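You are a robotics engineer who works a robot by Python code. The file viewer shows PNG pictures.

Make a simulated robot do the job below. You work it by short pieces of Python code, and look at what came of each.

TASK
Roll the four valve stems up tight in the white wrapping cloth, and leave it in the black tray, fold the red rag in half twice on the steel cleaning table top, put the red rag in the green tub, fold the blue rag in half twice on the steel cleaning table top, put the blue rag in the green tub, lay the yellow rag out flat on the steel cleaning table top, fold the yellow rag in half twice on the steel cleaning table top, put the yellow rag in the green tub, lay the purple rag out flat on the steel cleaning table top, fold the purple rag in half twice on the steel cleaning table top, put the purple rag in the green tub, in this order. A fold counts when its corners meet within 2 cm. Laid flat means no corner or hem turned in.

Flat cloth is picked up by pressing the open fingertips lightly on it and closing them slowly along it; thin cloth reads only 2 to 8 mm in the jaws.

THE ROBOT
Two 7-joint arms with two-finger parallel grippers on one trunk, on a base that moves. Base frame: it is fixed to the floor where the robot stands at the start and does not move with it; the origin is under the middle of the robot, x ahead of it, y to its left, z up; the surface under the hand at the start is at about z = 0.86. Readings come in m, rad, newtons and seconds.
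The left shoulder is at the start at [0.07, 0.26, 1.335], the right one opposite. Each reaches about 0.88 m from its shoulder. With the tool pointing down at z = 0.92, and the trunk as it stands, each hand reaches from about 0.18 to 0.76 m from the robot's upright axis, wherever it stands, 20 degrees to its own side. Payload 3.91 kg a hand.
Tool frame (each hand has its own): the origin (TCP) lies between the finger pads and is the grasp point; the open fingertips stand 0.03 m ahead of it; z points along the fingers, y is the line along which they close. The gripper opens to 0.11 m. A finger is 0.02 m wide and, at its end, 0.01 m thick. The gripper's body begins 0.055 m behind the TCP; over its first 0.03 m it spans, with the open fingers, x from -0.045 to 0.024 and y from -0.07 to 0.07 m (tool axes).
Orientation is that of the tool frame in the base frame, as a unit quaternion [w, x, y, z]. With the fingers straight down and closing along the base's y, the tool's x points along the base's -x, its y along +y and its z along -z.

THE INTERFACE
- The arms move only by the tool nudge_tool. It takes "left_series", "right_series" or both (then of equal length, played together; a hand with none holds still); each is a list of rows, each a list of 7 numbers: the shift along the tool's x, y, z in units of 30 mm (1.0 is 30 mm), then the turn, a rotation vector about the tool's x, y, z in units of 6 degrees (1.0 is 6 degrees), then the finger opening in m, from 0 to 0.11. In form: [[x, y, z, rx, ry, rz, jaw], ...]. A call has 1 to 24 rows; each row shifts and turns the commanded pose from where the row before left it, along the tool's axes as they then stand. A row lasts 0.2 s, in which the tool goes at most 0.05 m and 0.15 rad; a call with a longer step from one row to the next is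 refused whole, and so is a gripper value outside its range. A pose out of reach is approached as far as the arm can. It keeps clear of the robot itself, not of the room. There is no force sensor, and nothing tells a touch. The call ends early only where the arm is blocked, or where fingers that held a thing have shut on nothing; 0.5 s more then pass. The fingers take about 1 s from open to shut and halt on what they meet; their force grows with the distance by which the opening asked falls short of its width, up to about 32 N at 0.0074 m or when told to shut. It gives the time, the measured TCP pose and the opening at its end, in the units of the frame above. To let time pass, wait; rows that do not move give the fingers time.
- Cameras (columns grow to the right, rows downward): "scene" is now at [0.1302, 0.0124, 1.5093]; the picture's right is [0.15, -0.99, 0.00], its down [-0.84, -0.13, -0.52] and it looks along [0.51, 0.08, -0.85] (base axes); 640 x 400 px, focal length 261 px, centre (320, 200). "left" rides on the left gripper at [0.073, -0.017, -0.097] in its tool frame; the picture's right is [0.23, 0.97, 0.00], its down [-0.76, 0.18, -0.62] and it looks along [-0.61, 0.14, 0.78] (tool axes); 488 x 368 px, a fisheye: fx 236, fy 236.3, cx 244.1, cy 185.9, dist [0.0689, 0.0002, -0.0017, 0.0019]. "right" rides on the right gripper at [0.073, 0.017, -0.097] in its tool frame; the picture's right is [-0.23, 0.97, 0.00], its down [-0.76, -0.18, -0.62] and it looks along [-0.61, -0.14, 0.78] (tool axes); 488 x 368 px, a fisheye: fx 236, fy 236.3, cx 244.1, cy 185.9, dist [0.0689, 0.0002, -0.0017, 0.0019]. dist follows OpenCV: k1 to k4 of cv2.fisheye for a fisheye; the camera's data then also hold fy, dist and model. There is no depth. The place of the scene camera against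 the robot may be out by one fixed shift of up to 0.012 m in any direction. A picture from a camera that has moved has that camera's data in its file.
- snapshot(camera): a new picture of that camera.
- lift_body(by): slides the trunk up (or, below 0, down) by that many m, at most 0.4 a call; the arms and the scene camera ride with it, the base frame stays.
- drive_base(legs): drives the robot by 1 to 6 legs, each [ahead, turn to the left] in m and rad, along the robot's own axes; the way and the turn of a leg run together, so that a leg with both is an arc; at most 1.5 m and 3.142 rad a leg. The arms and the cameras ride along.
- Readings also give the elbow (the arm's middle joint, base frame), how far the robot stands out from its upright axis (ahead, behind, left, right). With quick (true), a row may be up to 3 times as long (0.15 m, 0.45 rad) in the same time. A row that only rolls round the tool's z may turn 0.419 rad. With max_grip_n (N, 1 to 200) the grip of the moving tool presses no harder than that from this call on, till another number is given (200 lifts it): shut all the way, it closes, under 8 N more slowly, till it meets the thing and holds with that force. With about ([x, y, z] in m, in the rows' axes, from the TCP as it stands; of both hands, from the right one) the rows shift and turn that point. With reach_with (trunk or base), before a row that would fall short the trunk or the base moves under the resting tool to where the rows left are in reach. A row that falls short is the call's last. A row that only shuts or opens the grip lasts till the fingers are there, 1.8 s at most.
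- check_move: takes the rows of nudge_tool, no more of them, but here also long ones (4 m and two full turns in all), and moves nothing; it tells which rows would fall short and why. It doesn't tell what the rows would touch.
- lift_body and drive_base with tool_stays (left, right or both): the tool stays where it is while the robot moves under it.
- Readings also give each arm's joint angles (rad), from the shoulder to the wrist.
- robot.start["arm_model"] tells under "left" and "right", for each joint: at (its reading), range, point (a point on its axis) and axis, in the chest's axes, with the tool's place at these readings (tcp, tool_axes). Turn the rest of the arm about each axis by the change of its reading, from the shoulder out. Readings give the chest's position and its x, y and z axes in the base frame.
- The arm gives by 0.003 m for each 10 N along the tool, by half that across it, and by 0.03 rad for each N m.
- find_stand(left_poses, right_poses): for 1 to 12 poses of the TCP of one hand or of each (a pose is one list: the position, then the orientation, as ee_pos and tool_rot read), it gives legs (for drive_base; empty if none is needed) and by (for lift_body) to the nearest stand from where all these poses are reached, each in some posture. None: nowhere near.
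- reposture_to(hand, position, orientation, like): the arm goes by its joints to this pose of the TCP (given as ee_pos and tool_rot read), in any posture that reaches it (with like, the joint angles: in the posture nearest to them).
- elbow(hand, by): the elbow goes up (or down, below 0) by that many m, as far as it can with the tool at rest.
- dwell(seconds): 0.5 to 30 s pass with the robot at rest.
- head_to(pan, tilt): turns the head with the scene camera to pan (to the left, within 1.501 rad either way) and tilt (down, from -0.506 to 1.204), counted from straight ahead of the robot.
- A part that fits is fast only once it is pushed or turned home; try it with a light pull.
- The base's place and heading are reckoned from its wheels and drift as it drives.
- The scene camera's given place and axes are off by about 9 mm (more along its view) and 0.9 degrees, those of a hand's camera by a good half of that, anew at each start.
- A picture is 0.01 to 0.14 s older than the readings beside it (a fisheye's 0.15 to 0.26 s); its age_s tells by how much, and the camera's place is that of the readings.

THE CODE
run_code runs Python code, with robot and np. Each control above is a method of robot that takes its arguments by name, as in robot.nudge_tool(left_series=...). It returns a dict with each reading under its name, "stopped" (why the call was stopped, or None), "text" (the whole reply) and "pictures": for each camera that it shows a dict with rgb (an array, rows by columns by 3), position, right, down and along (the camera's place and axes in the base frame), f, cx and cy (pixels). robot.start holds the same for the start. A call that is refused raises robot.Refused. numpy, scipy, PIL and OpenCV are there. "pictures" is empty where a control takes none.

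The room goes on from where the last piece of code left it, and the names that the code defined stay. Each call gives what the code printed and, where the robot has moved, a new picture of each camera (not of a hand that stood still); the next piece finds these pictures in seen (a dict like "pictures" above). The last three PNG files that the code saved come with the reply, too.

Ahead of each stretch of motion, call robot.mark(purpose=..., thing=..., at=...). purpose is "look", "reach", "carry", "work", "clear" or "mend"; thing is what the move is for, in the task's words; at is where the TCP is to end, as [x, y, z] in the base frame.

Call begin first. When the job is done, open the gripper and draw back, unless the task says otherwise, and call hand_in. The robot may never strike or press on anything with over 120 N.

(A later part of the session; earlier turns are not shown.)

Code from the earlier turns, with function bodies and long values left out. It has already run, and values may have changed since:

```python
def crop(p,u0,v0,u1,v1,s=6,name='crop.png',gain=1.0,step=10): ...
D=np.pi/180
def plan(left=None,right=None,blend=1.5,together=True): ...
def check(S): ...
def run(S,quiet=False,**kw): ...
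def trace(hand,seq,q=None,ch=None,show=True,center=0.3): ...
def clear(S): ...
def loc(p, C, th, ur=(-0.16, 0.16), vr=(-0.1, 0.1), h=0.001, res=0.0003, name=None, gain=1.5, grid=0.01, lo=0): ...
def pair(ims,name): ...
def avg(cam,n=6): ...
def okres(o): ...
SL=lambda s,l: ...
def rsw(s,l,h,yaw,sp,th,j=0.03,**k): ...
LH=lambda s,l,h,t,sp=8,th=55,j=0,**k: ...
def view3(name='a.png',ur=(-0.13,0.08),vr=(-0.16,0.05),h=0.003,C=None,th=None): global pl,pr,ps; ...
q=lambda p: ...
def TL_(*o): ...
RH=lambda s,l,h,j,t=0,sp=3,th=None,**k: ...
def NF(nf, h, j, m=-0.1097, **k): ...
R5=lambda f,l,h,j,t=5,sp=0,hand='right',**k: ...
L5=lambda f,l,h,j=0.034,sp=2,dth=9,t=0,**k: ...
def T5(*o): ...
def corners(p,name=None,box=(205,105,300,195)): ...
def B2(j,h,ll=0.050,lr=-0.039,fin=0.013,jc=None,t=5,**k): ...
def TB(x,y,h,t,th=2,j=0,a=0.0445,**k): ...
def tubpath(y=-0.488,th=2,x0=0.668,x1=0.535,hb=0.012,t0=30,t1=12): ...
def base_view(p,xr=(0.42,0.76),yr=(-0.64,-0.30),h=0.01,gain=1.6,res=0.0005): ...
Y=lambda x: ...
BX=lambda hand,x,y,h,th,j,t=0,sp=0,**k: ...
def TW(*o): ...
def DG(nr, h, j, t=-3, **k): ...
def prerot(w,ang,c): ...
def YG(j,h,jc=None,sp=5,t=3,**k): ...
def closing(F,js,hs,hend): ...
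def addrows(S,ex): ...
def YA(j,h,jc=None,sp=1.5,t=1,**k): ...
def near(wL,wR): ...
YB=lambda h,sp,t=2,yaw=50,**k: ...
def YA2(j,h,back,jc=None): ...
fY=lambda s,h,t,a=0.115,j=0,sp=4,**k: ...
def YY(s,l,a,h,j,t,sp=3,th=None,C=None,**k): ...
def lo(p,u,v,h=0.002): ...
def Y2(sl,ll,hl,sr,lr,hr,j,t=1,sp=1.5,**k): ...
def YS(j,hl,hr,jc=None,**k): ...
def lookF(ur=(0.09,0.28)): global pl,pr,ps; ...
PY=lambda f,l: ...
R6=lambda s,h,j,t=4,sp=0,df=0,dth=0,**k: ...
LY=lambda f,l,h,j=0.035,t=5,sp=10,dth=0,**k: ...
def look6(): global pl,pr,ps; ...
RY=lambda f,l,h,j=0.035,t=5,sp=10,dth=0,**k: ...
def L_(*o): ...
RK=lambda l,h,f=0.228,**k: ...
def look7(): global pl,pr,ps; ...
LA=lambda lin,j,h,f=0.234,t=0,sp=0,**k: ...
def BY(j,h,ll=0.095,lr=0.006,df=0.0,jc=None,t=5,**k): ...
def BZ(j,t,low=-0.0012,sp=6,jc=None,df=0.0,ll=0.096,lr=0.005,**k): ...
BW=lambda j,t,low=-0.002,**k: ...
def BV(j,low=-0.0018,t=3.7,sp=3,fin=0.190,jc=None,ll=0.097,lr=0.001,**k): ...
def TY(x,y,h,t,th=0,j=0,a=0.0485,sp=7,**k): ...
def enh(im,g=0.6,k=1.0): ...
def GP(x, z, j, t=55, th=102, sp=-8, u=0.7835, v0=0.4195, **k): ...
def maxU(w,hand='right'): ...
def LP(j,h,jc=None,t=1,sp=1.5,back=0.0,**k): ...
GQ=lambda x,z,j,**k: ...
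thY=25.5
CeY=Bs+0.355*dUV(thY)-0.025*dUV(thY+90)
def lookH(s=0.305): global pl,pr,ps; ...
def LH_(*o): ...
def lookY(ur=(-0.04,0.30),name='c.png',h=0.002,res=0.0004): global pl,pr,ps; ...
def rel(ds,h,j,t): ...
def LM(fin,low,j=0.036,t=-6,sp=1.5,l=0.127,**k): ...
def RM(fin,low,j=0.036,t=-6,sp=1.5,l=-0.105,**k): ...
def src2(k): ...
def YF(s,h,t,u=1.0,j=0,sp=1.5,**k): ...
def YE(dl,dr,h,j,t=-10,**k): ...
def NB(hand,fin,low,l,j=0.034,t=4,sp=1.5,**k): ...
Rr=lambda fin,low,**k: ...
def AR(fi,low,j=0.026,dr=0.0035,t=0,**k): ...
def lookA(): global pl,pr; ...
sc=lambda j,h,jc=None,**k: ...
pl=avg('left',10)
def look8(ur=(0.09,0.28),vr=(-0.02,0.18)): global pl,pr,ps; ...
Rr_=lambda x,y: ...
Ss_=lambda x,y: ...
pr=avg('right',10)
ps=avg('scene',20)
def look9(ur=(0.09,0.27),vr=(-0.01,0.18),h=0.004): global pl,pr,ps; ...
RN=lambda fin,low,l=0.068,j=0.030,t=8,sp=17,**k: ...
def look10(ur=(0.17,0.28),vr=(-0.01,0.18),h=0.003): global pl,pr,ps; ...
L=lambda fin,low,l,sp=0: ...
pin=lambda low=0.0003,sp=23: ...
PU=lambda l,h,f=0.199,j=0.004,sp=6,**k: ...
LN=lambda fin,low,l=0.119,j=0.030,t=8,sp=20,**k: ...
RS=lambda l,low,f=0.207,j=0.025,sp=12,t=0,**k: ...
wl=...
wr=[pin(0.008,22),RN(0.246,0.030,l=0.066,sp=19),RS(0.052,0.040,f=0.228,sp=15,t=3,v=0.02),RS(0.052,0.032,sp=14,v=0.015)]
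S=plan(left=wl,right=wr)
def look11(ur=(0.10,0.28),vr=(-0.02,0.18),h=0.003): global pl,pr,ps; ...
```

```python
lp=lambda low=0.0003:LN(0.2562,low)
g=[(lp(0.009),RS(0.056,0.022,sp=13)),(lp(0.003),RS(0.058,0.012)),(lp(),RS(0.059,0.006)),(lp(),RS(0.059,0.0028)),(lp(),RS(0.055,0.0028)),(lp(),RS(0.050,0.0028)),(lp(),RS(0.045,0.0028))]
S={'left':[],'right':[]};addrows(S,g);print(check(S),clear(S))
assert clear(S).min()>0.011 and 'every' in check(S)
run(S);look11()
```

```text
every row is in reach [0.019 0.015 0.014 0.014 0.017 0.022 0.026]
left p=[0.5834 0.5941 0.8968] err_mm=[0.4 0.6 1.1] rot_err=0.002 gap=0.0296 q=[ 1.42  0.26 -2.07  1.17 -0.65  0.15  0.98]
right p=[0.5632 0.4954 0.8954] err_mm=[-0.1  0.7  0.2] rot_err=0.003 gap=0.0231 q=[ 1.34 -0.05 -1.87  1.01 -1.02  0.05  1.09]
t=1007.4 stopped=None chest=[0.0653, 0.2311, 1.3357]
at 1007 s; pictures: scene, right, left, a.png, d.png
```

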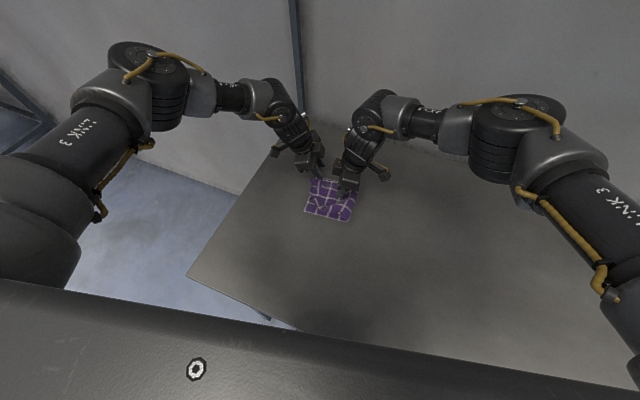

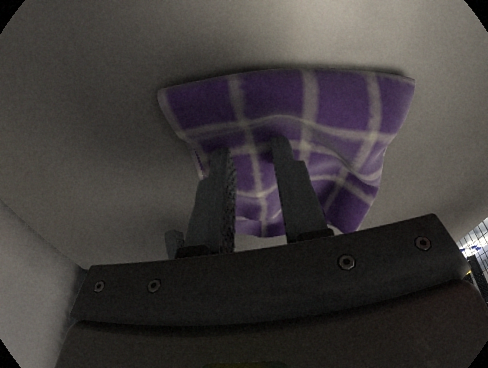

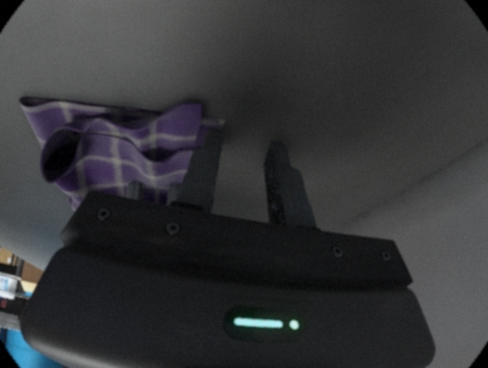

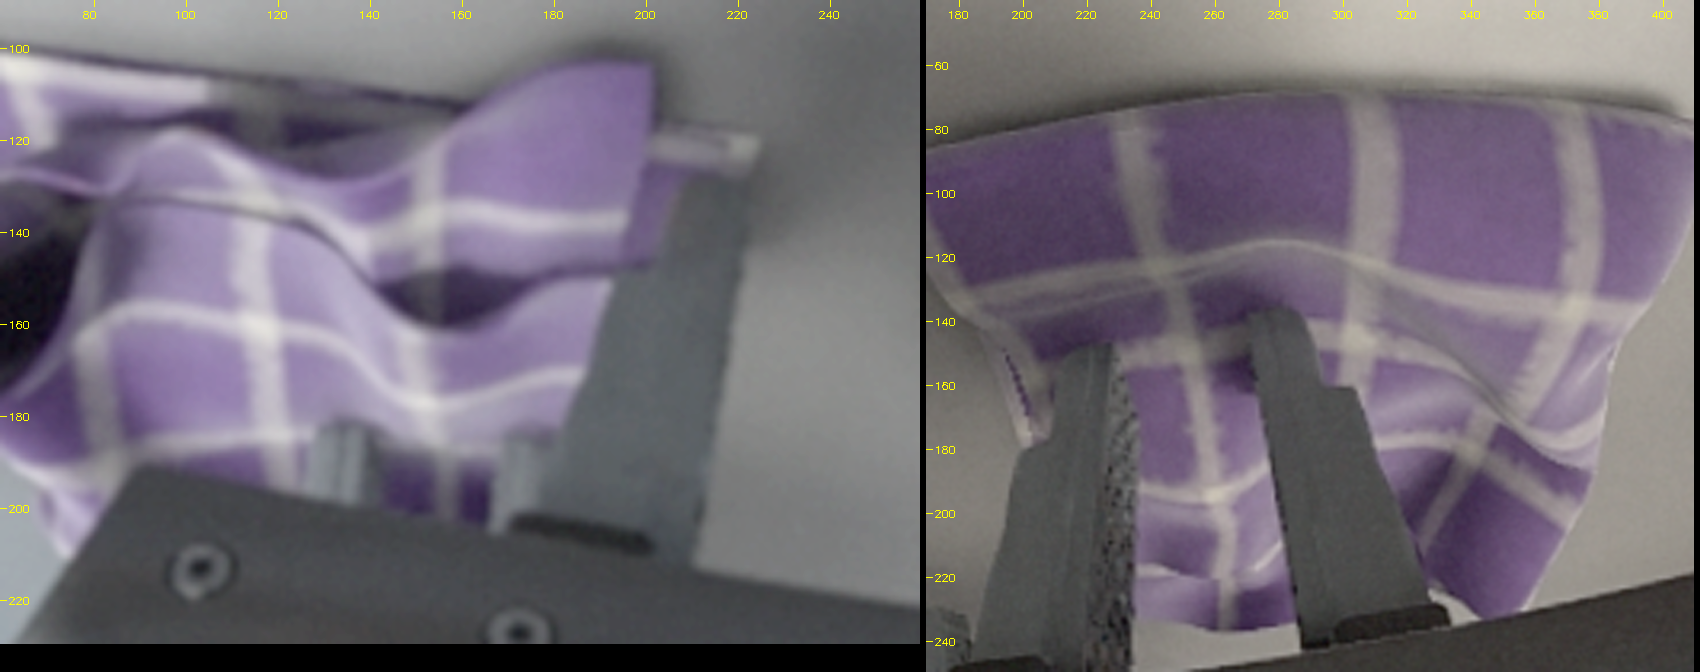

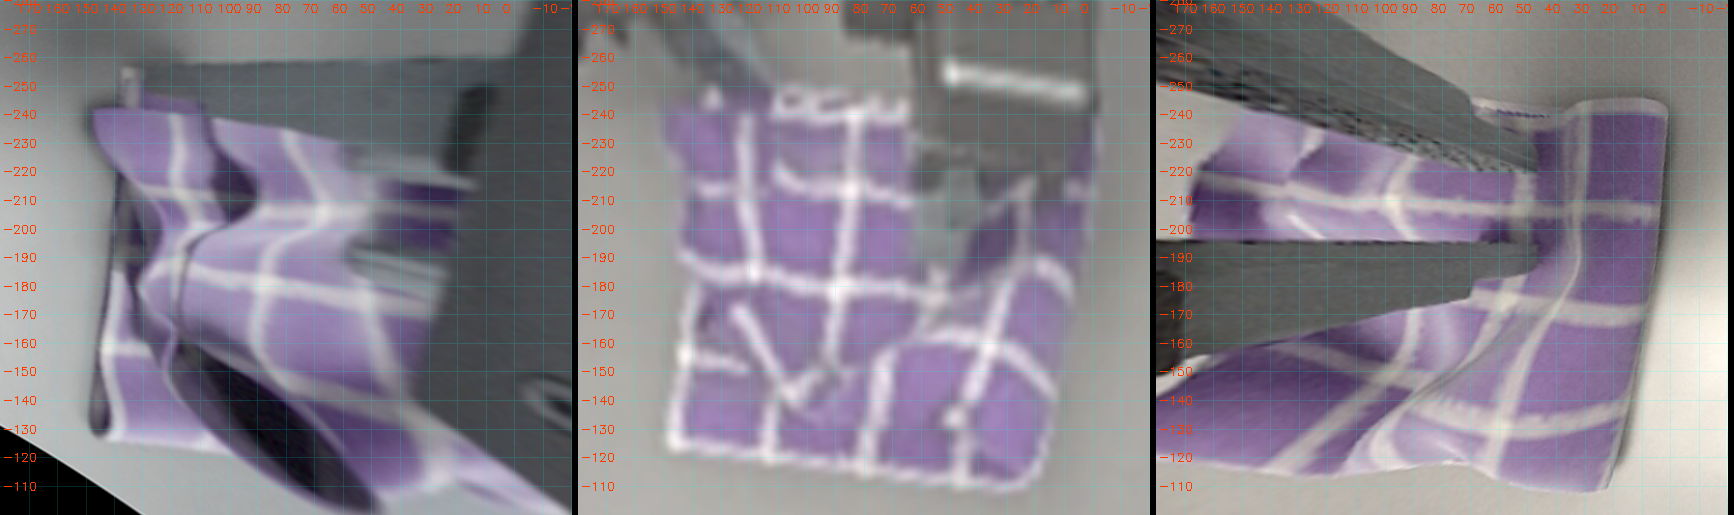

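```python
g=[RS(0.045,0.0014),RS(0.045,0.0002),RS(0.042,0.0002),RS(0.0385,0.0002),RS(0.035,0.0002)]
S={'right':[(w['p'],w['R'],w['j']) for w in g]};run(S);look11()
```

```text
right p=[0.567  0.4875 0.8949] err_mm=[-0.6  1.8  2.3] rot_err=0.007 gap=0.0231 q=[ 1.34 -0.02 -1.86  1.04 -1.02  0.04  1.08]
t=1008.7 stopped=None chest=[0.0649, 0.2309, 1.3357]
at 1009 s; pictures: scene, right, a.png, d.png
```

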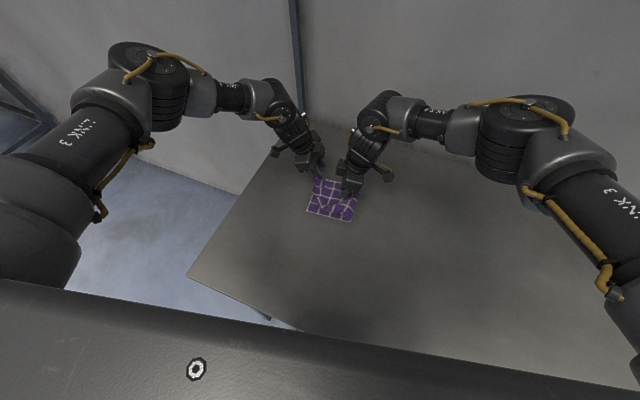

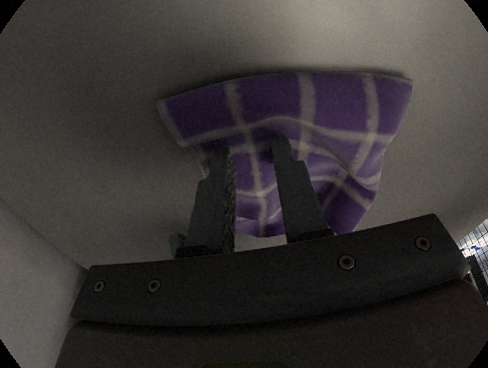

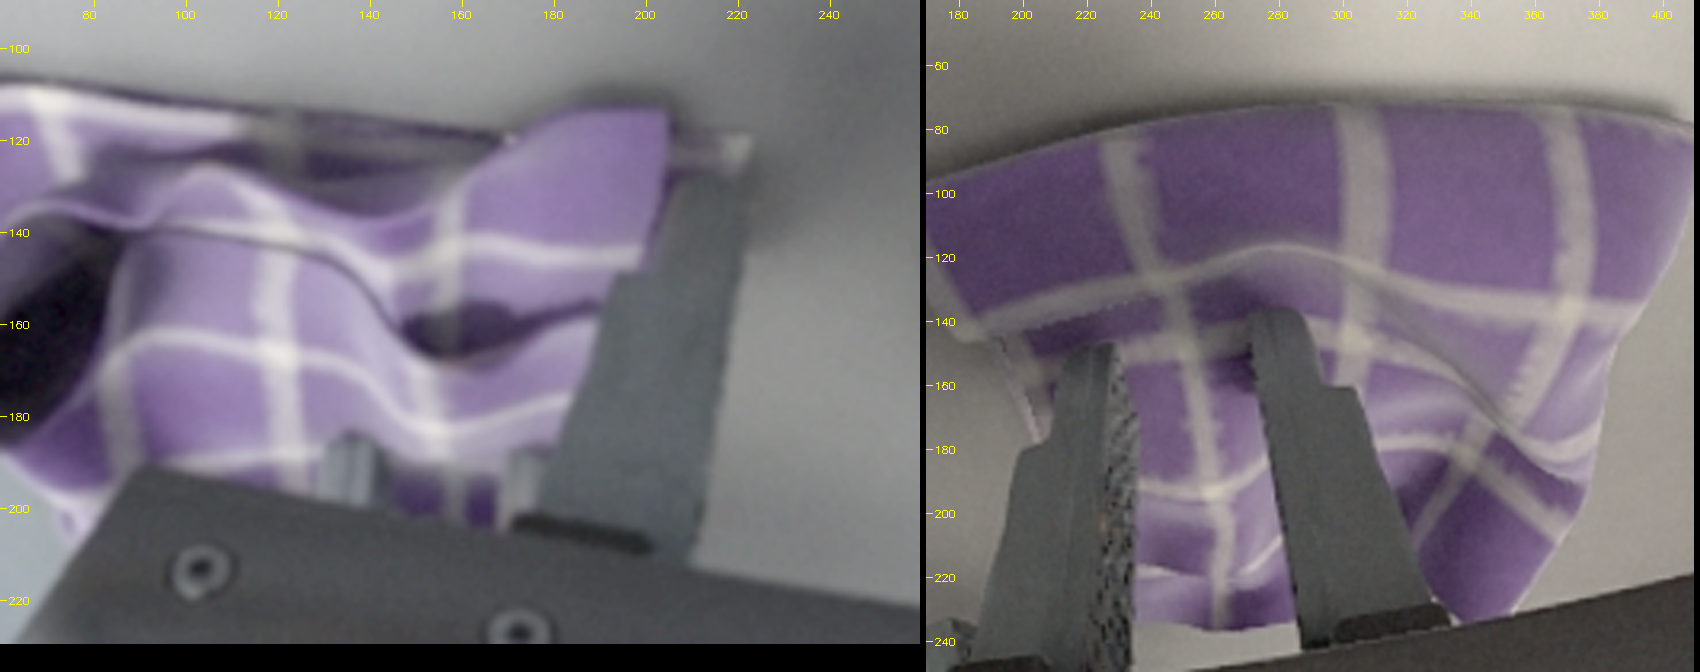

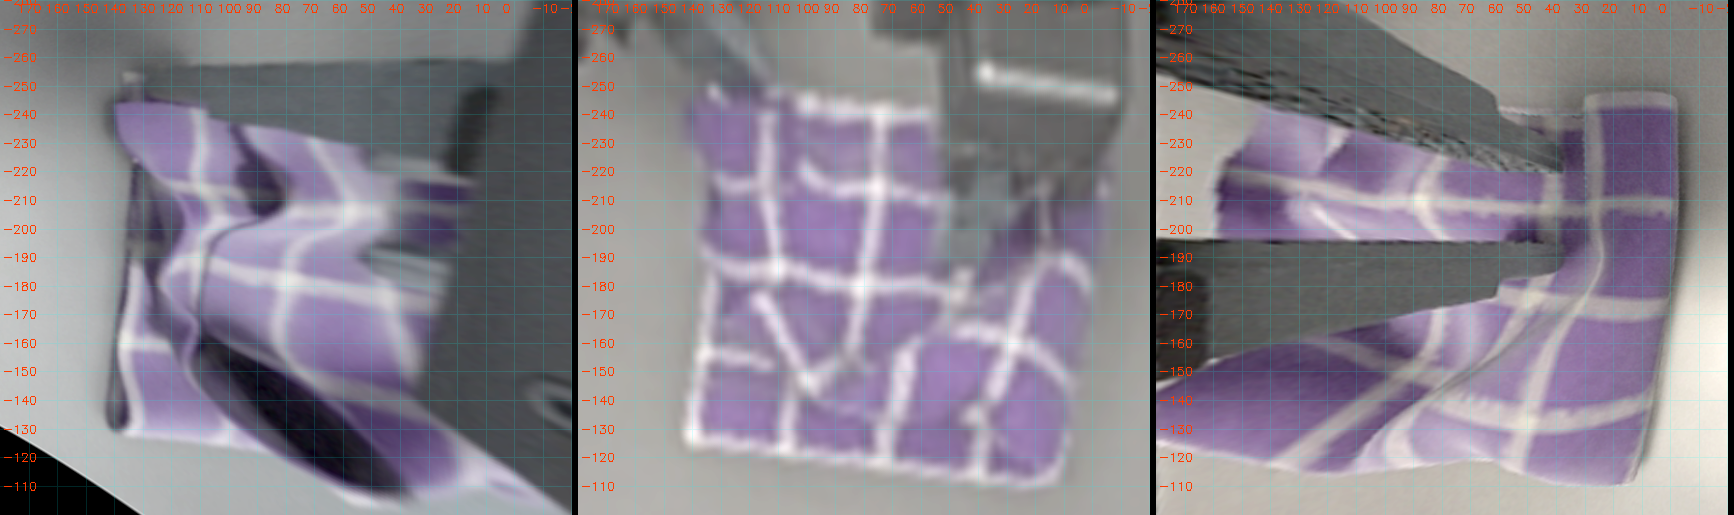

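```python
g=[(lp(-0.0008),RS(0.035,0.0012)),(lp(-0.001),RS(0.032,0.0013)),(lp(-0.001),RS(0.0285,0.0013)),(lp(-0.001),RS(0.026,0.0013)),(lp(-0.001),RS(0.026,0.0013))]
S={'left':[],'right':[]};addrows(S,g);run(S);look11()
```

```text
left p=[0.5834 0.5934 0.8965] err_mm=[ 0.4 -0.1  2.1] rot_err=0.002 gap=0.0296 q=[ 1.42  0.26 -2.07  1.17 -0.65  0.15  0.98]
right p=[0.5709 0.4788 0.8952] err_mm=[-0.6  1.2  1.5] rot_err=0.005 gap=0.0231 q=[ 1.34  0.   -1.86  1.06 -1.02  0.03  1.08]
t=1009.8 stopped=None chest=[0.0649, 0.2307, 1.3357]
at 1010 s; pictures: scene, right, a.png, d.png
```

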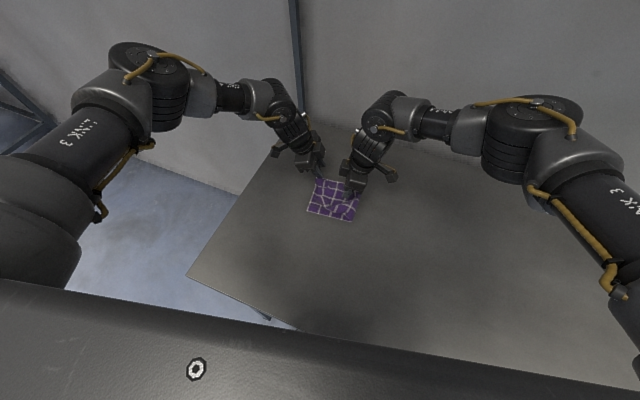

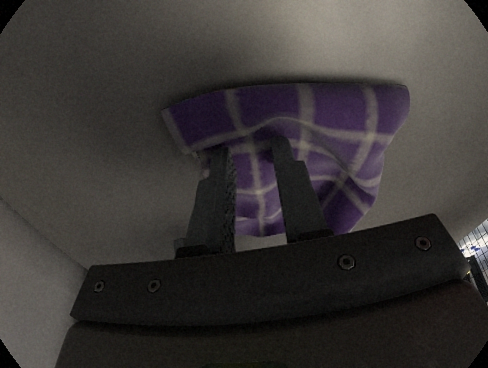

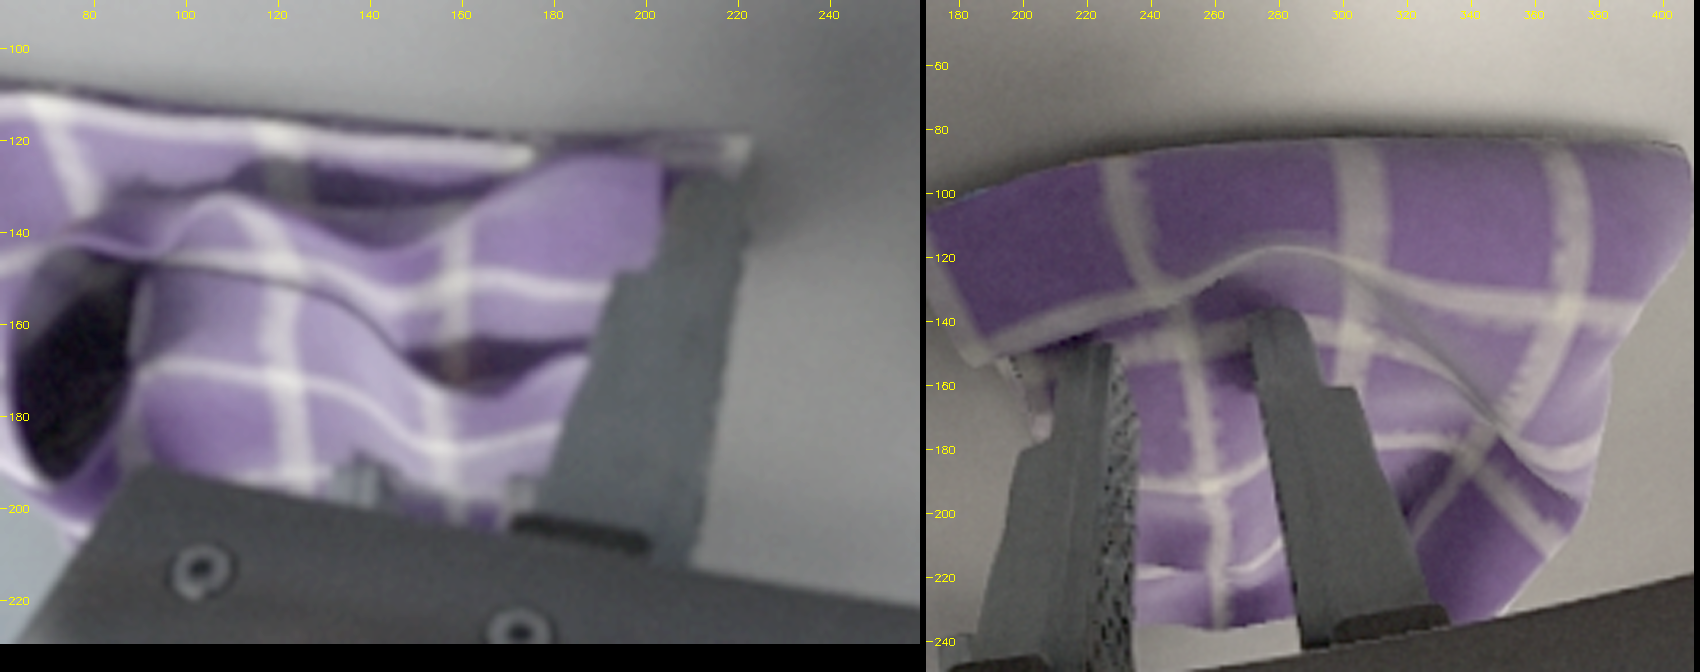

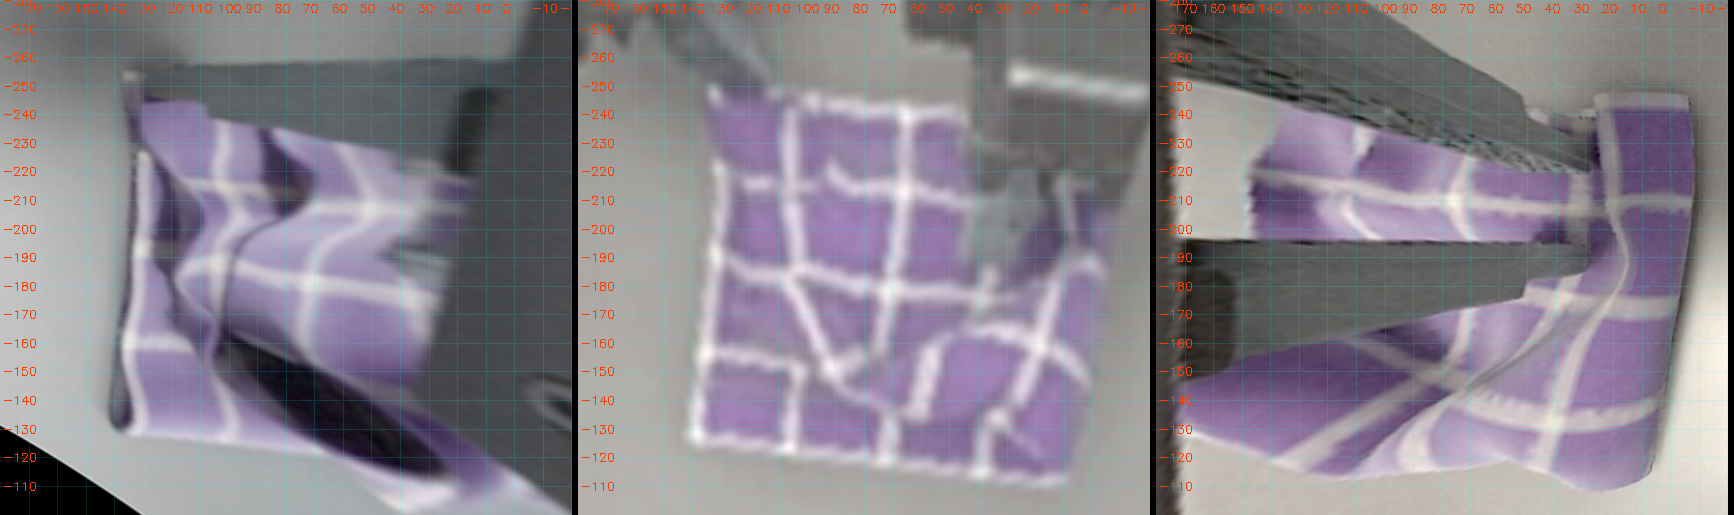

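```python
g=[RS(0.0225,0.0013),RS(0.019,0.0013)]+[RS(0.019,0.0013)]*6+[RS(0.0195,0.005),RS(0.021,0.014),RS(0.022,0.026),RS(0.018,0.040)]
S={'right':[(w['p'],w['R'],w['j']) for w in g]};run(S);look11(vr=(-0.03,0.17))
```

```text
right p=[0.5752 0.4705 0.9316] err_mm=[ 0.3  0.2 -0.8] rot_err=0.002 gap=0.0235 q=[ 1.41  0.04 -1.84  1.17 -1.06  0.04  1.14]
t=1012.8 stopped=None chest=[0.0654, 0.231, 1.3362]
at 1013 s; pictures: scene, right, a.png, d.png
```

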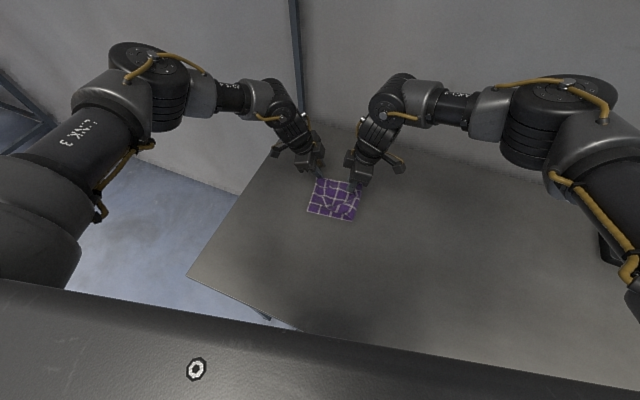

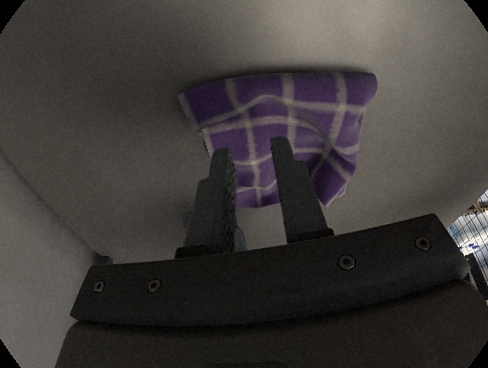

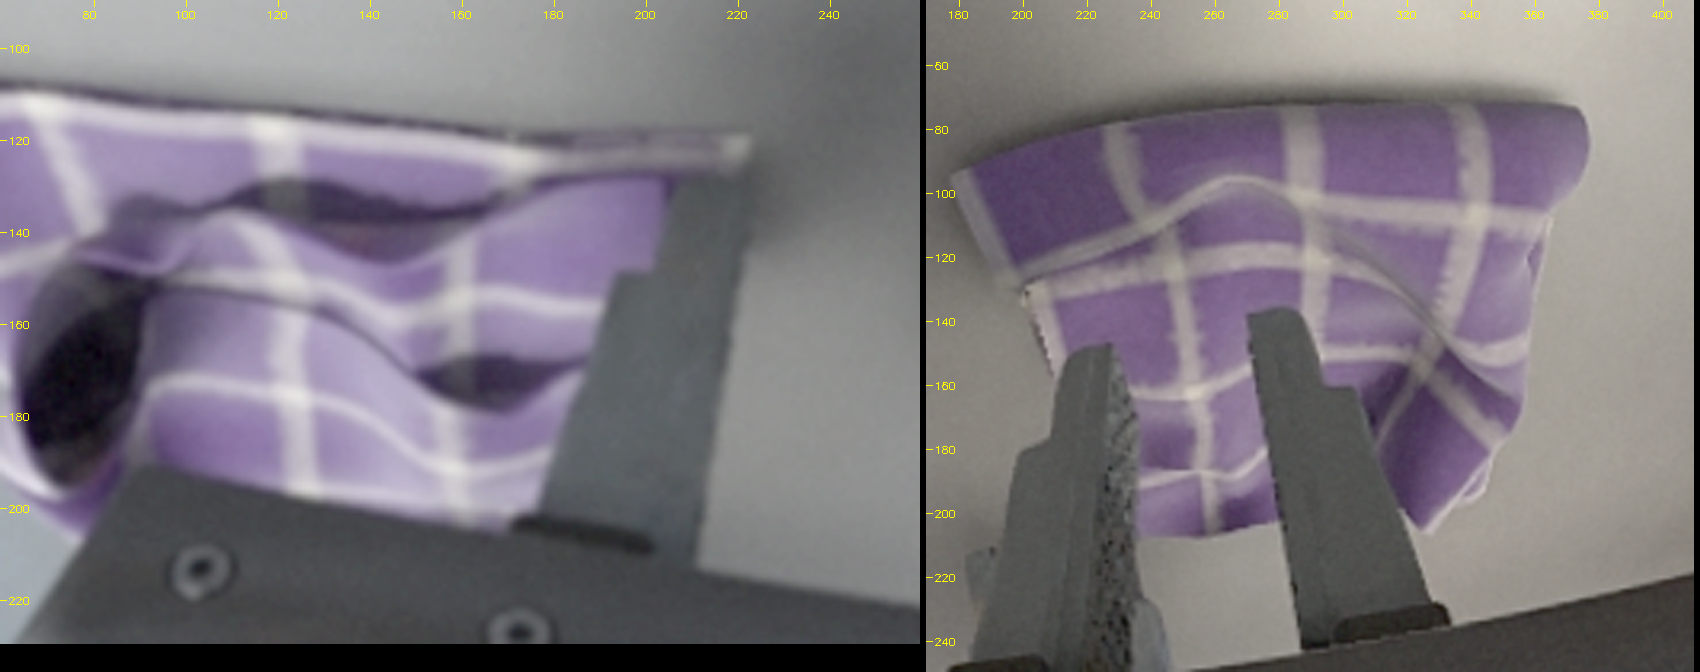

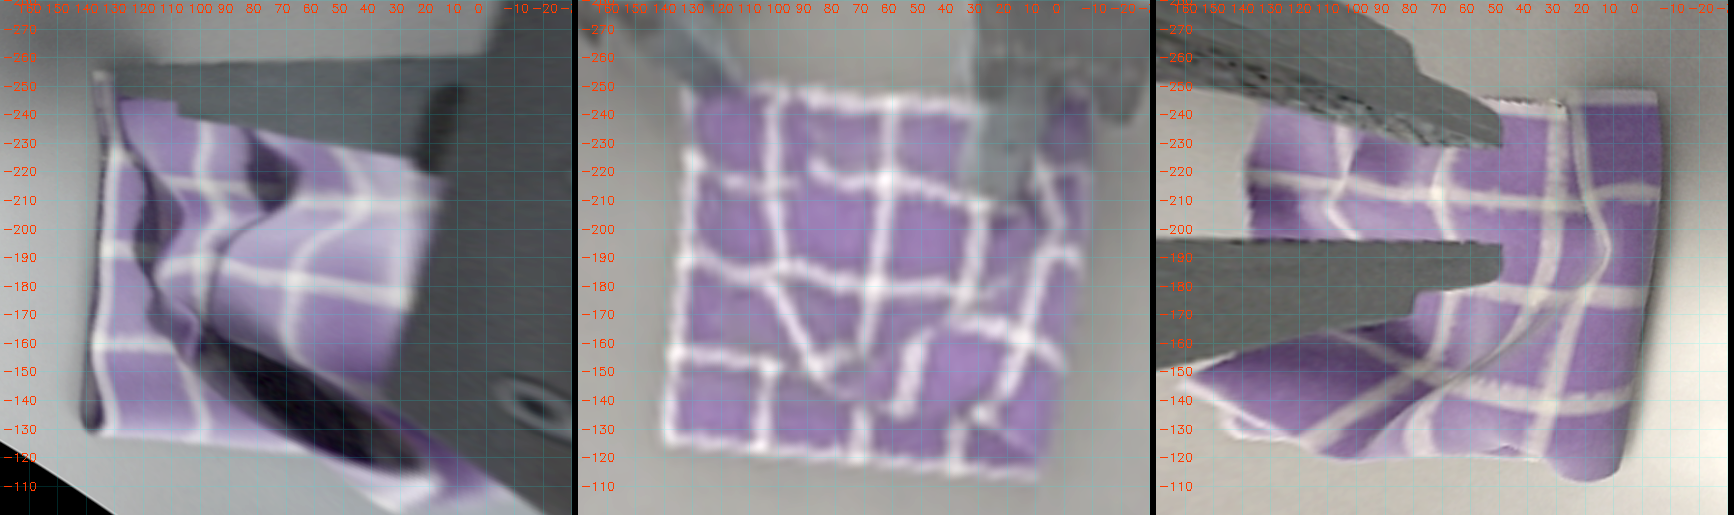

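```python
RF=lambda l,h,f=0.206,j=0.046,sp=1,t=0,**k:RY(f,l,h,j=j,t=t,sp=sp,**k)
wl=[lp(0.008),LN(0.250,0.030,l=0.135,sp=19,t=6),LY(0.215,0.20,0.045,j=0.06,t=3,sp=18),LY(0.195,0.215,0.04,j=0.075,t=2,sp=18)]
wr=[RF(0.030,0.042,sp=11,j=0.028,v=0.02),RF(0.038,0.040,sp=8,j=0.036),RF(0.052,0.028,sp=3),RF(0.055,0.012,v=0.01)]
S=plan(left=wl,right=wr)
ex=[RF(0.055,0.007),RF(0.055,0.0042),RF(0.058,0.0042),RF(0.063,0.0042),RF(0.068,0.0042),RF(0.073,0.0042)]
S['right']+=[(w['p'],w['R'],w['j']) for w in ex];S['left']+=[S['left'][-1]]*len(ex)
print(len(S['left']),check(S),clear(S))
assert clear(S).min()>0.015 and 'every' in check(S)
robot.mark(purpose='mend',thing='purple rag',at=[float(x) for x in RF(0.098,0.0042)['p']])
run(S)
def look12(ur=(0.10,0.28),vr=(-0.02,0.18),h=0.003):
    global ps,pl,pr
    pr=avg('right',6);ps=avg('scene',10);pl=avg('left',10)
    pair([crop(q(pl),170,130,350,235,s=5.4,name=None,step=20,gain=1.15),crop(q(pr),130,30,400,250,s=2.9,name=None,step=20)],'a.png')
    pair([loc(q(p),CeY,thY,ur=ur,vr=vr,h=h,res=0.00035,gain=1.2) for p in (pl,ps,pr)],'d.png')
look12()
```

```text
12 every row is in reach [0.054 0.059 0.081 0.094 0.097 0.098 0.097 0.097 0.094 0.089 0.084 0.079]
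left p=[0.4759 0.6485 0.9297] err_mm=[-0.   0.8  0.2] rot_err=0.004 gap=0.0755 q=[ 1.52  0.54 -2.09  1.56 -0.74  0.1   1.02]
right p=[0.5517 0.5161 0.8948] err_mm=[-0.4  0.2 -0.4] rot_err=0.001 gap=0.0462 q=[ 1.35 -0.3  -2.    0.69 -1.16  0.14  1.07]
t=1015.7 stopped=None chest=[0.0654, 0.2315, 1.3367]
at 1016 s; pictures: scene, right, left, a.png, d.png
```

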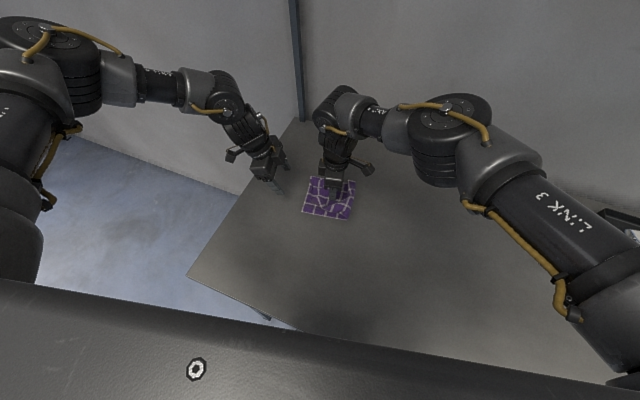

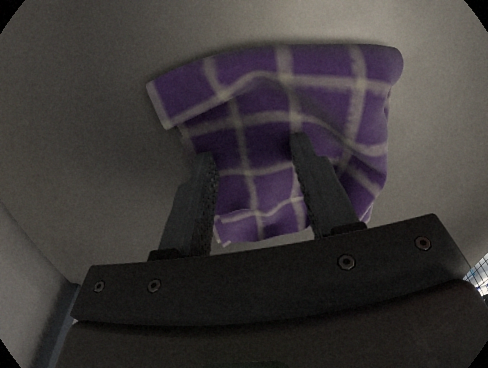

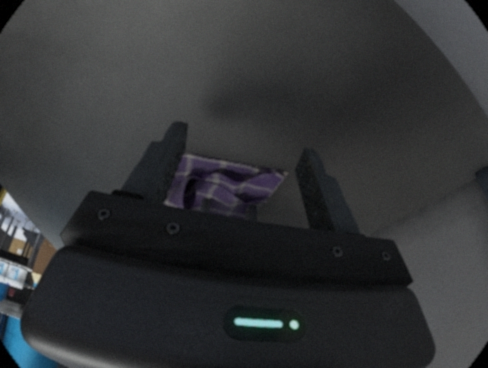

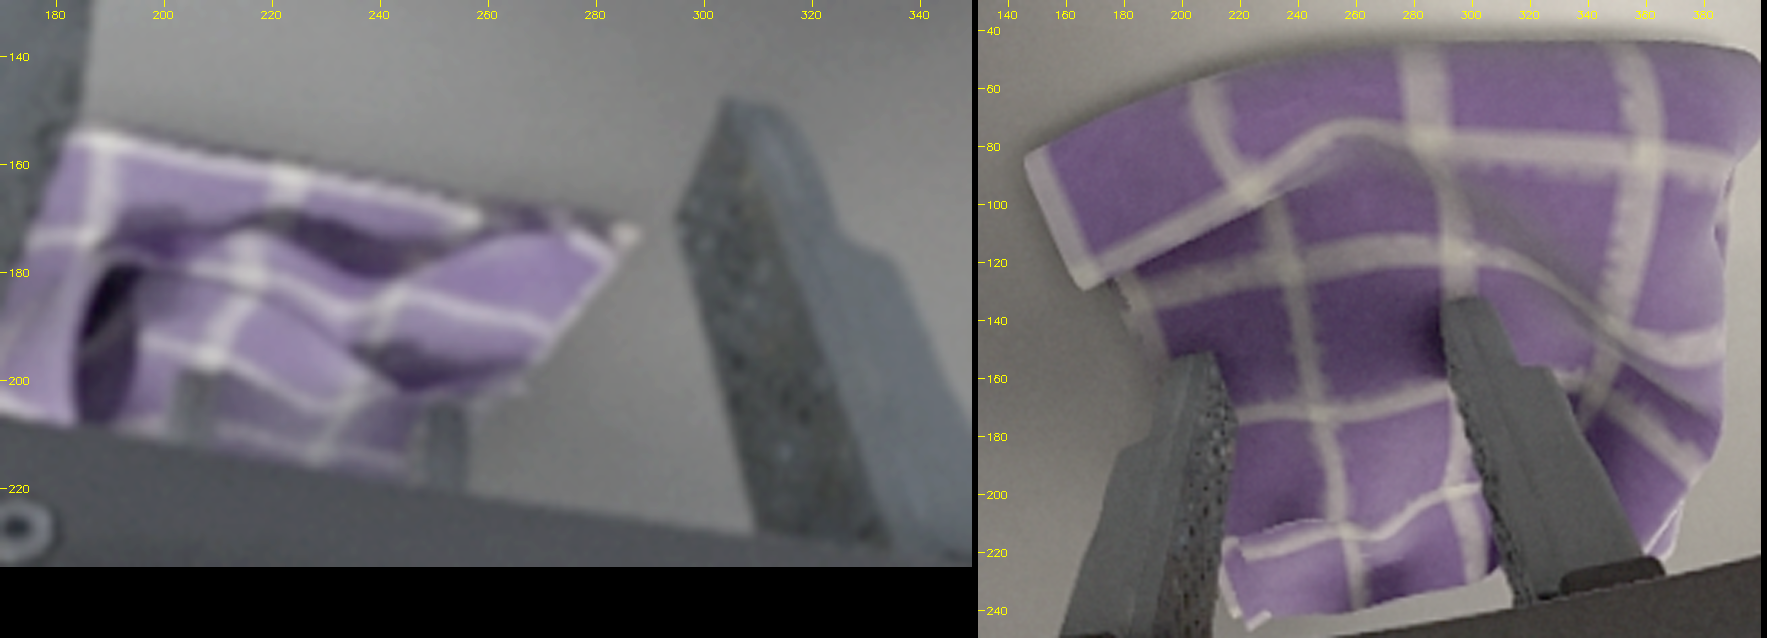

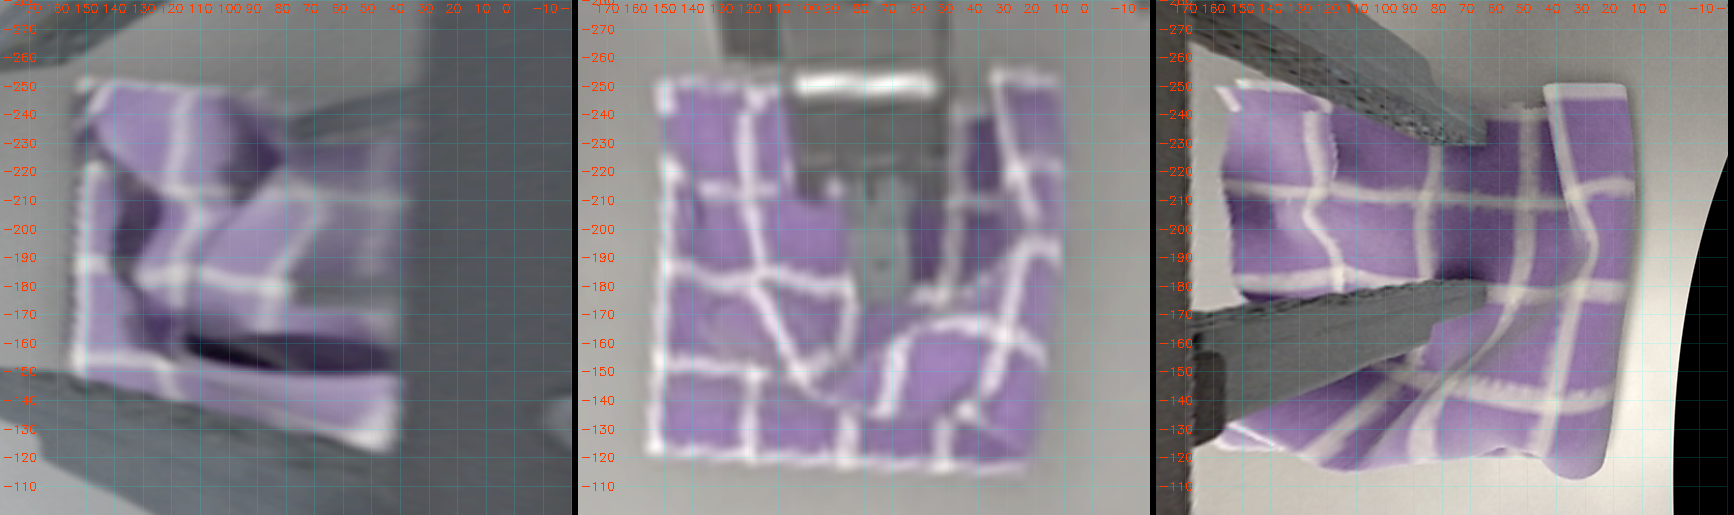

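```python
LP=lambda l,low,f=0.1525,j=0.035,sp=30,t=0,**k:LY(f,l-0.01*np.cos(sp*D),low+0.01*np.sin(sp*D),j=j,t=t,sp=sp,**k)   # l: low corner
RS=lambda l,low,f=0.210,j=0.040,sp=14,t=0,**k:RY(f,l+0.01*np.cos(sp*D),low+0.01*np.sin(sp*D),j=j,t=t,sp=sp,**k)
wl=[LP(0.185,0.028,f=0.17,j=0.05,sp=25),LP(0.155,0.016,v=0.02),LP(0.148,0.005,v=0.01),LP(0.1475,-0.0003,v=0.004)]
wr=[RF(0.072,0.013,v=0.01),RS(0.052,0.018,sp=9,j=0.043,v=0.012),RS(0.048,0.011,v=0.008),RS(0.048,0.0036,v=0.004)]
S=plan(left=wl,right=wr,blend=1.0);print(len(S['left']),check(S),clear(S))
ex=[(wl[-1],RS(l,0.0036)) for l in (0.052,0.058,0.064,0.070,0.076,0.082,0.088)]
S2={h:list(S[h]) for h in S};addrows(S2,ex);print(check(S2),clear(S2)[-7:])
for h in S2:
    t_=trace(h,S2[h],show=False);print(h,t_[:,:7].min(0).round(2),t_[:,:7].max(0).round(2),t_[:,7:].max(0).round(3))
print(maxU(wl[-1],'left'))
```

```text
7 every row is in reach [0.068 0.058 0.058 0.06  0.062 0.062 0.062]
every row is in reach [0.058 0.052 0.046 0.04  0.034 0.028 0.022]
left [ 1.14  0.57 -1.83  1.55 -0.88 -0.03  0.85] [ 1.37  0.6  -1.6   1.59 -0.87  0.05  0.94] [0.255 0.   ]
right [ 1.3  -0.3  -2.02  0.72 -1.15  0.02  1.01] [ 1.38 -0.03 -1.79  1.01 -1.03  0.16  1.11] [0.113 0.   ]
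(0.647, -0.0)
at 1016 s; pictures: scene
```

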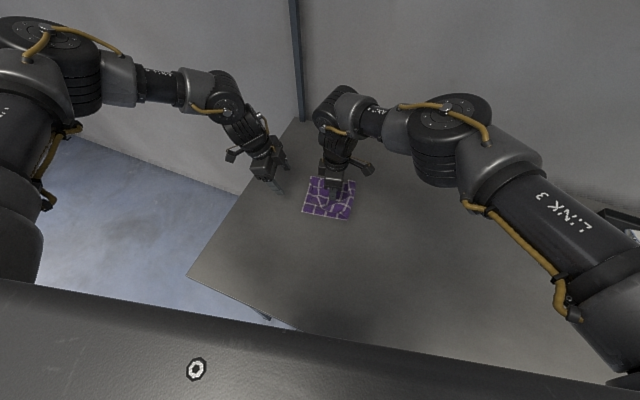

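```python
addrows(S,ex[:3]);run(S)
def look13(ur=(0.10,0.28),vr=(-0.01,0.19),h=0.003):
    global ps,pl,pr
    pr=avg('right',6);ps=avg('scene',10);pl=avg('left',10)
    pair([crop(q(pl),190,105,410,235,s=4.4,name=None,step=20,gain=1.15),crop(q(pr),130,50,410,250,s=2.8,name=None,step=20)],'a.png')
    pair([loc(q(p),CeY,thY,ur=ur,vr=vr,h=h,res=0.00035,gain=1.2) for p in (pl,ps,pr)],'d.png')
look13()
```

```text
left p=[0.4694 0.5669 0.8935] err_mm=[0.6 0.6 1.8] rot_err=0.008 gap=0.0343 q=[ 1.35  0.54 -2.    1.59 -0.58  0.08  1.01]
right p=[0.5585 0.5117 0.8959] err_mm=[ 0.2 -0.4 -0.2] rot_err=0.003 gap=0.0401 q=[ 1.33 -0.09 -1.86  0.95 -1.01  0.07  1.06]
t=1018.0 stopped=None chest=[0.0651, 0.2311, 1.3367]
at 1018 s; pictures: scene, right, left, a.png, d.png
```

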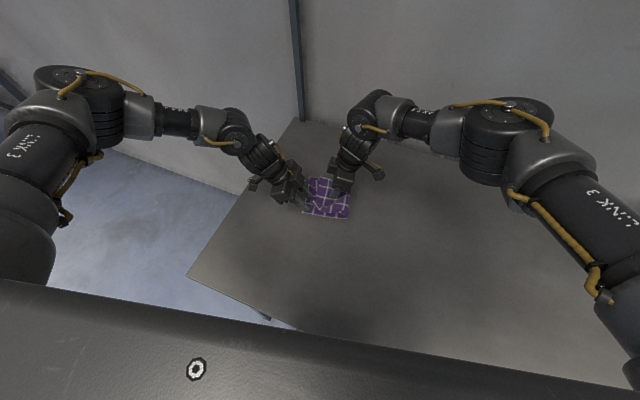

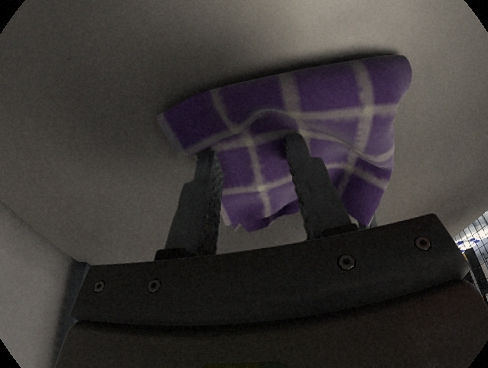

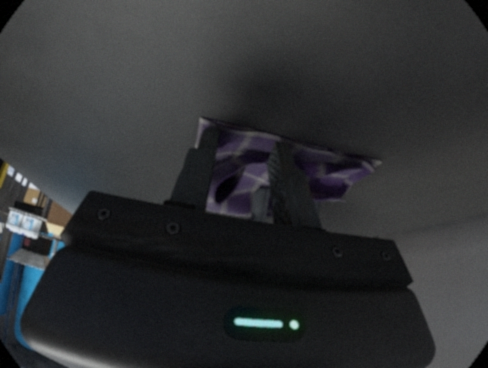

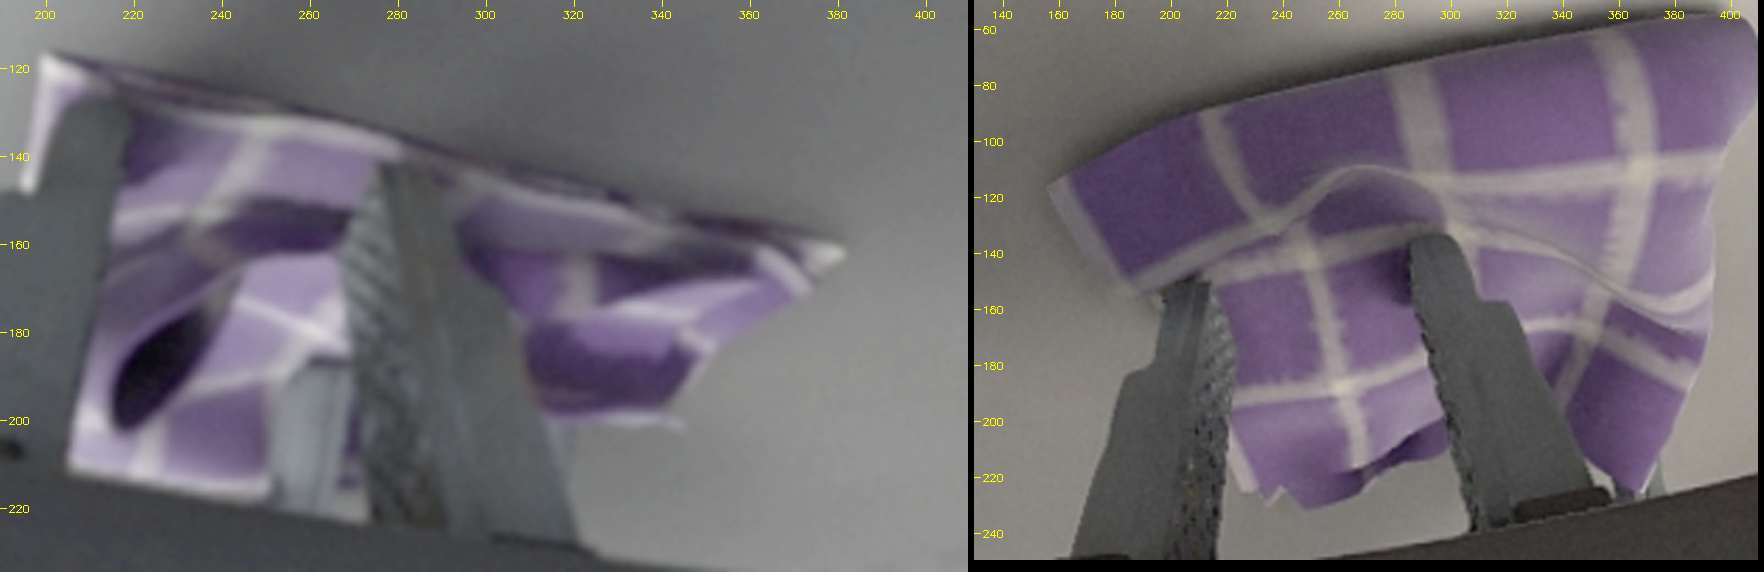

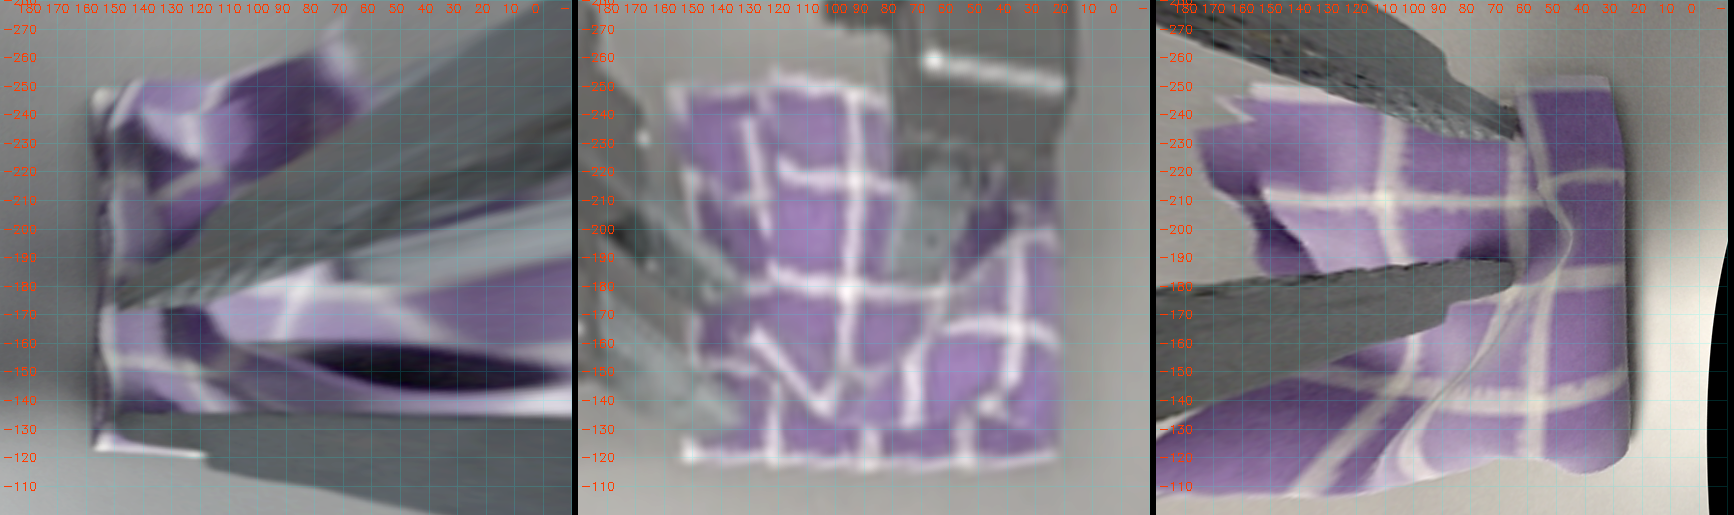

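```python
g=[RS(l,0.0036) for l in (0.059,0.053,0.048,0.046)]+[RS(0.046,0.010),RS(0.046,0.024),RS(0.040,0.042)]
S={'right':[(w['p'],w['R'],w['j']) for w in g]};run(S);look13()
pair([crop(q(pl),190,105,400,235,s=7.5,name=None,step=10,gain=1.25)],'b.png')
```

```text
right p=[0.5689 0.4905 0.934 ] err_mm=[ 0.2  0.  -0.5] rot_err=0.002 gap=0.0401 q=[ 1.4   0.01 -1.83  1.13 -1.05  0.06  1.13]
t=1019.9 stopped=None chest=[0.0656, 0.2308, 1.3359]
at 1020 s; pictures: scene, right, a.png, d.png, b.png
```

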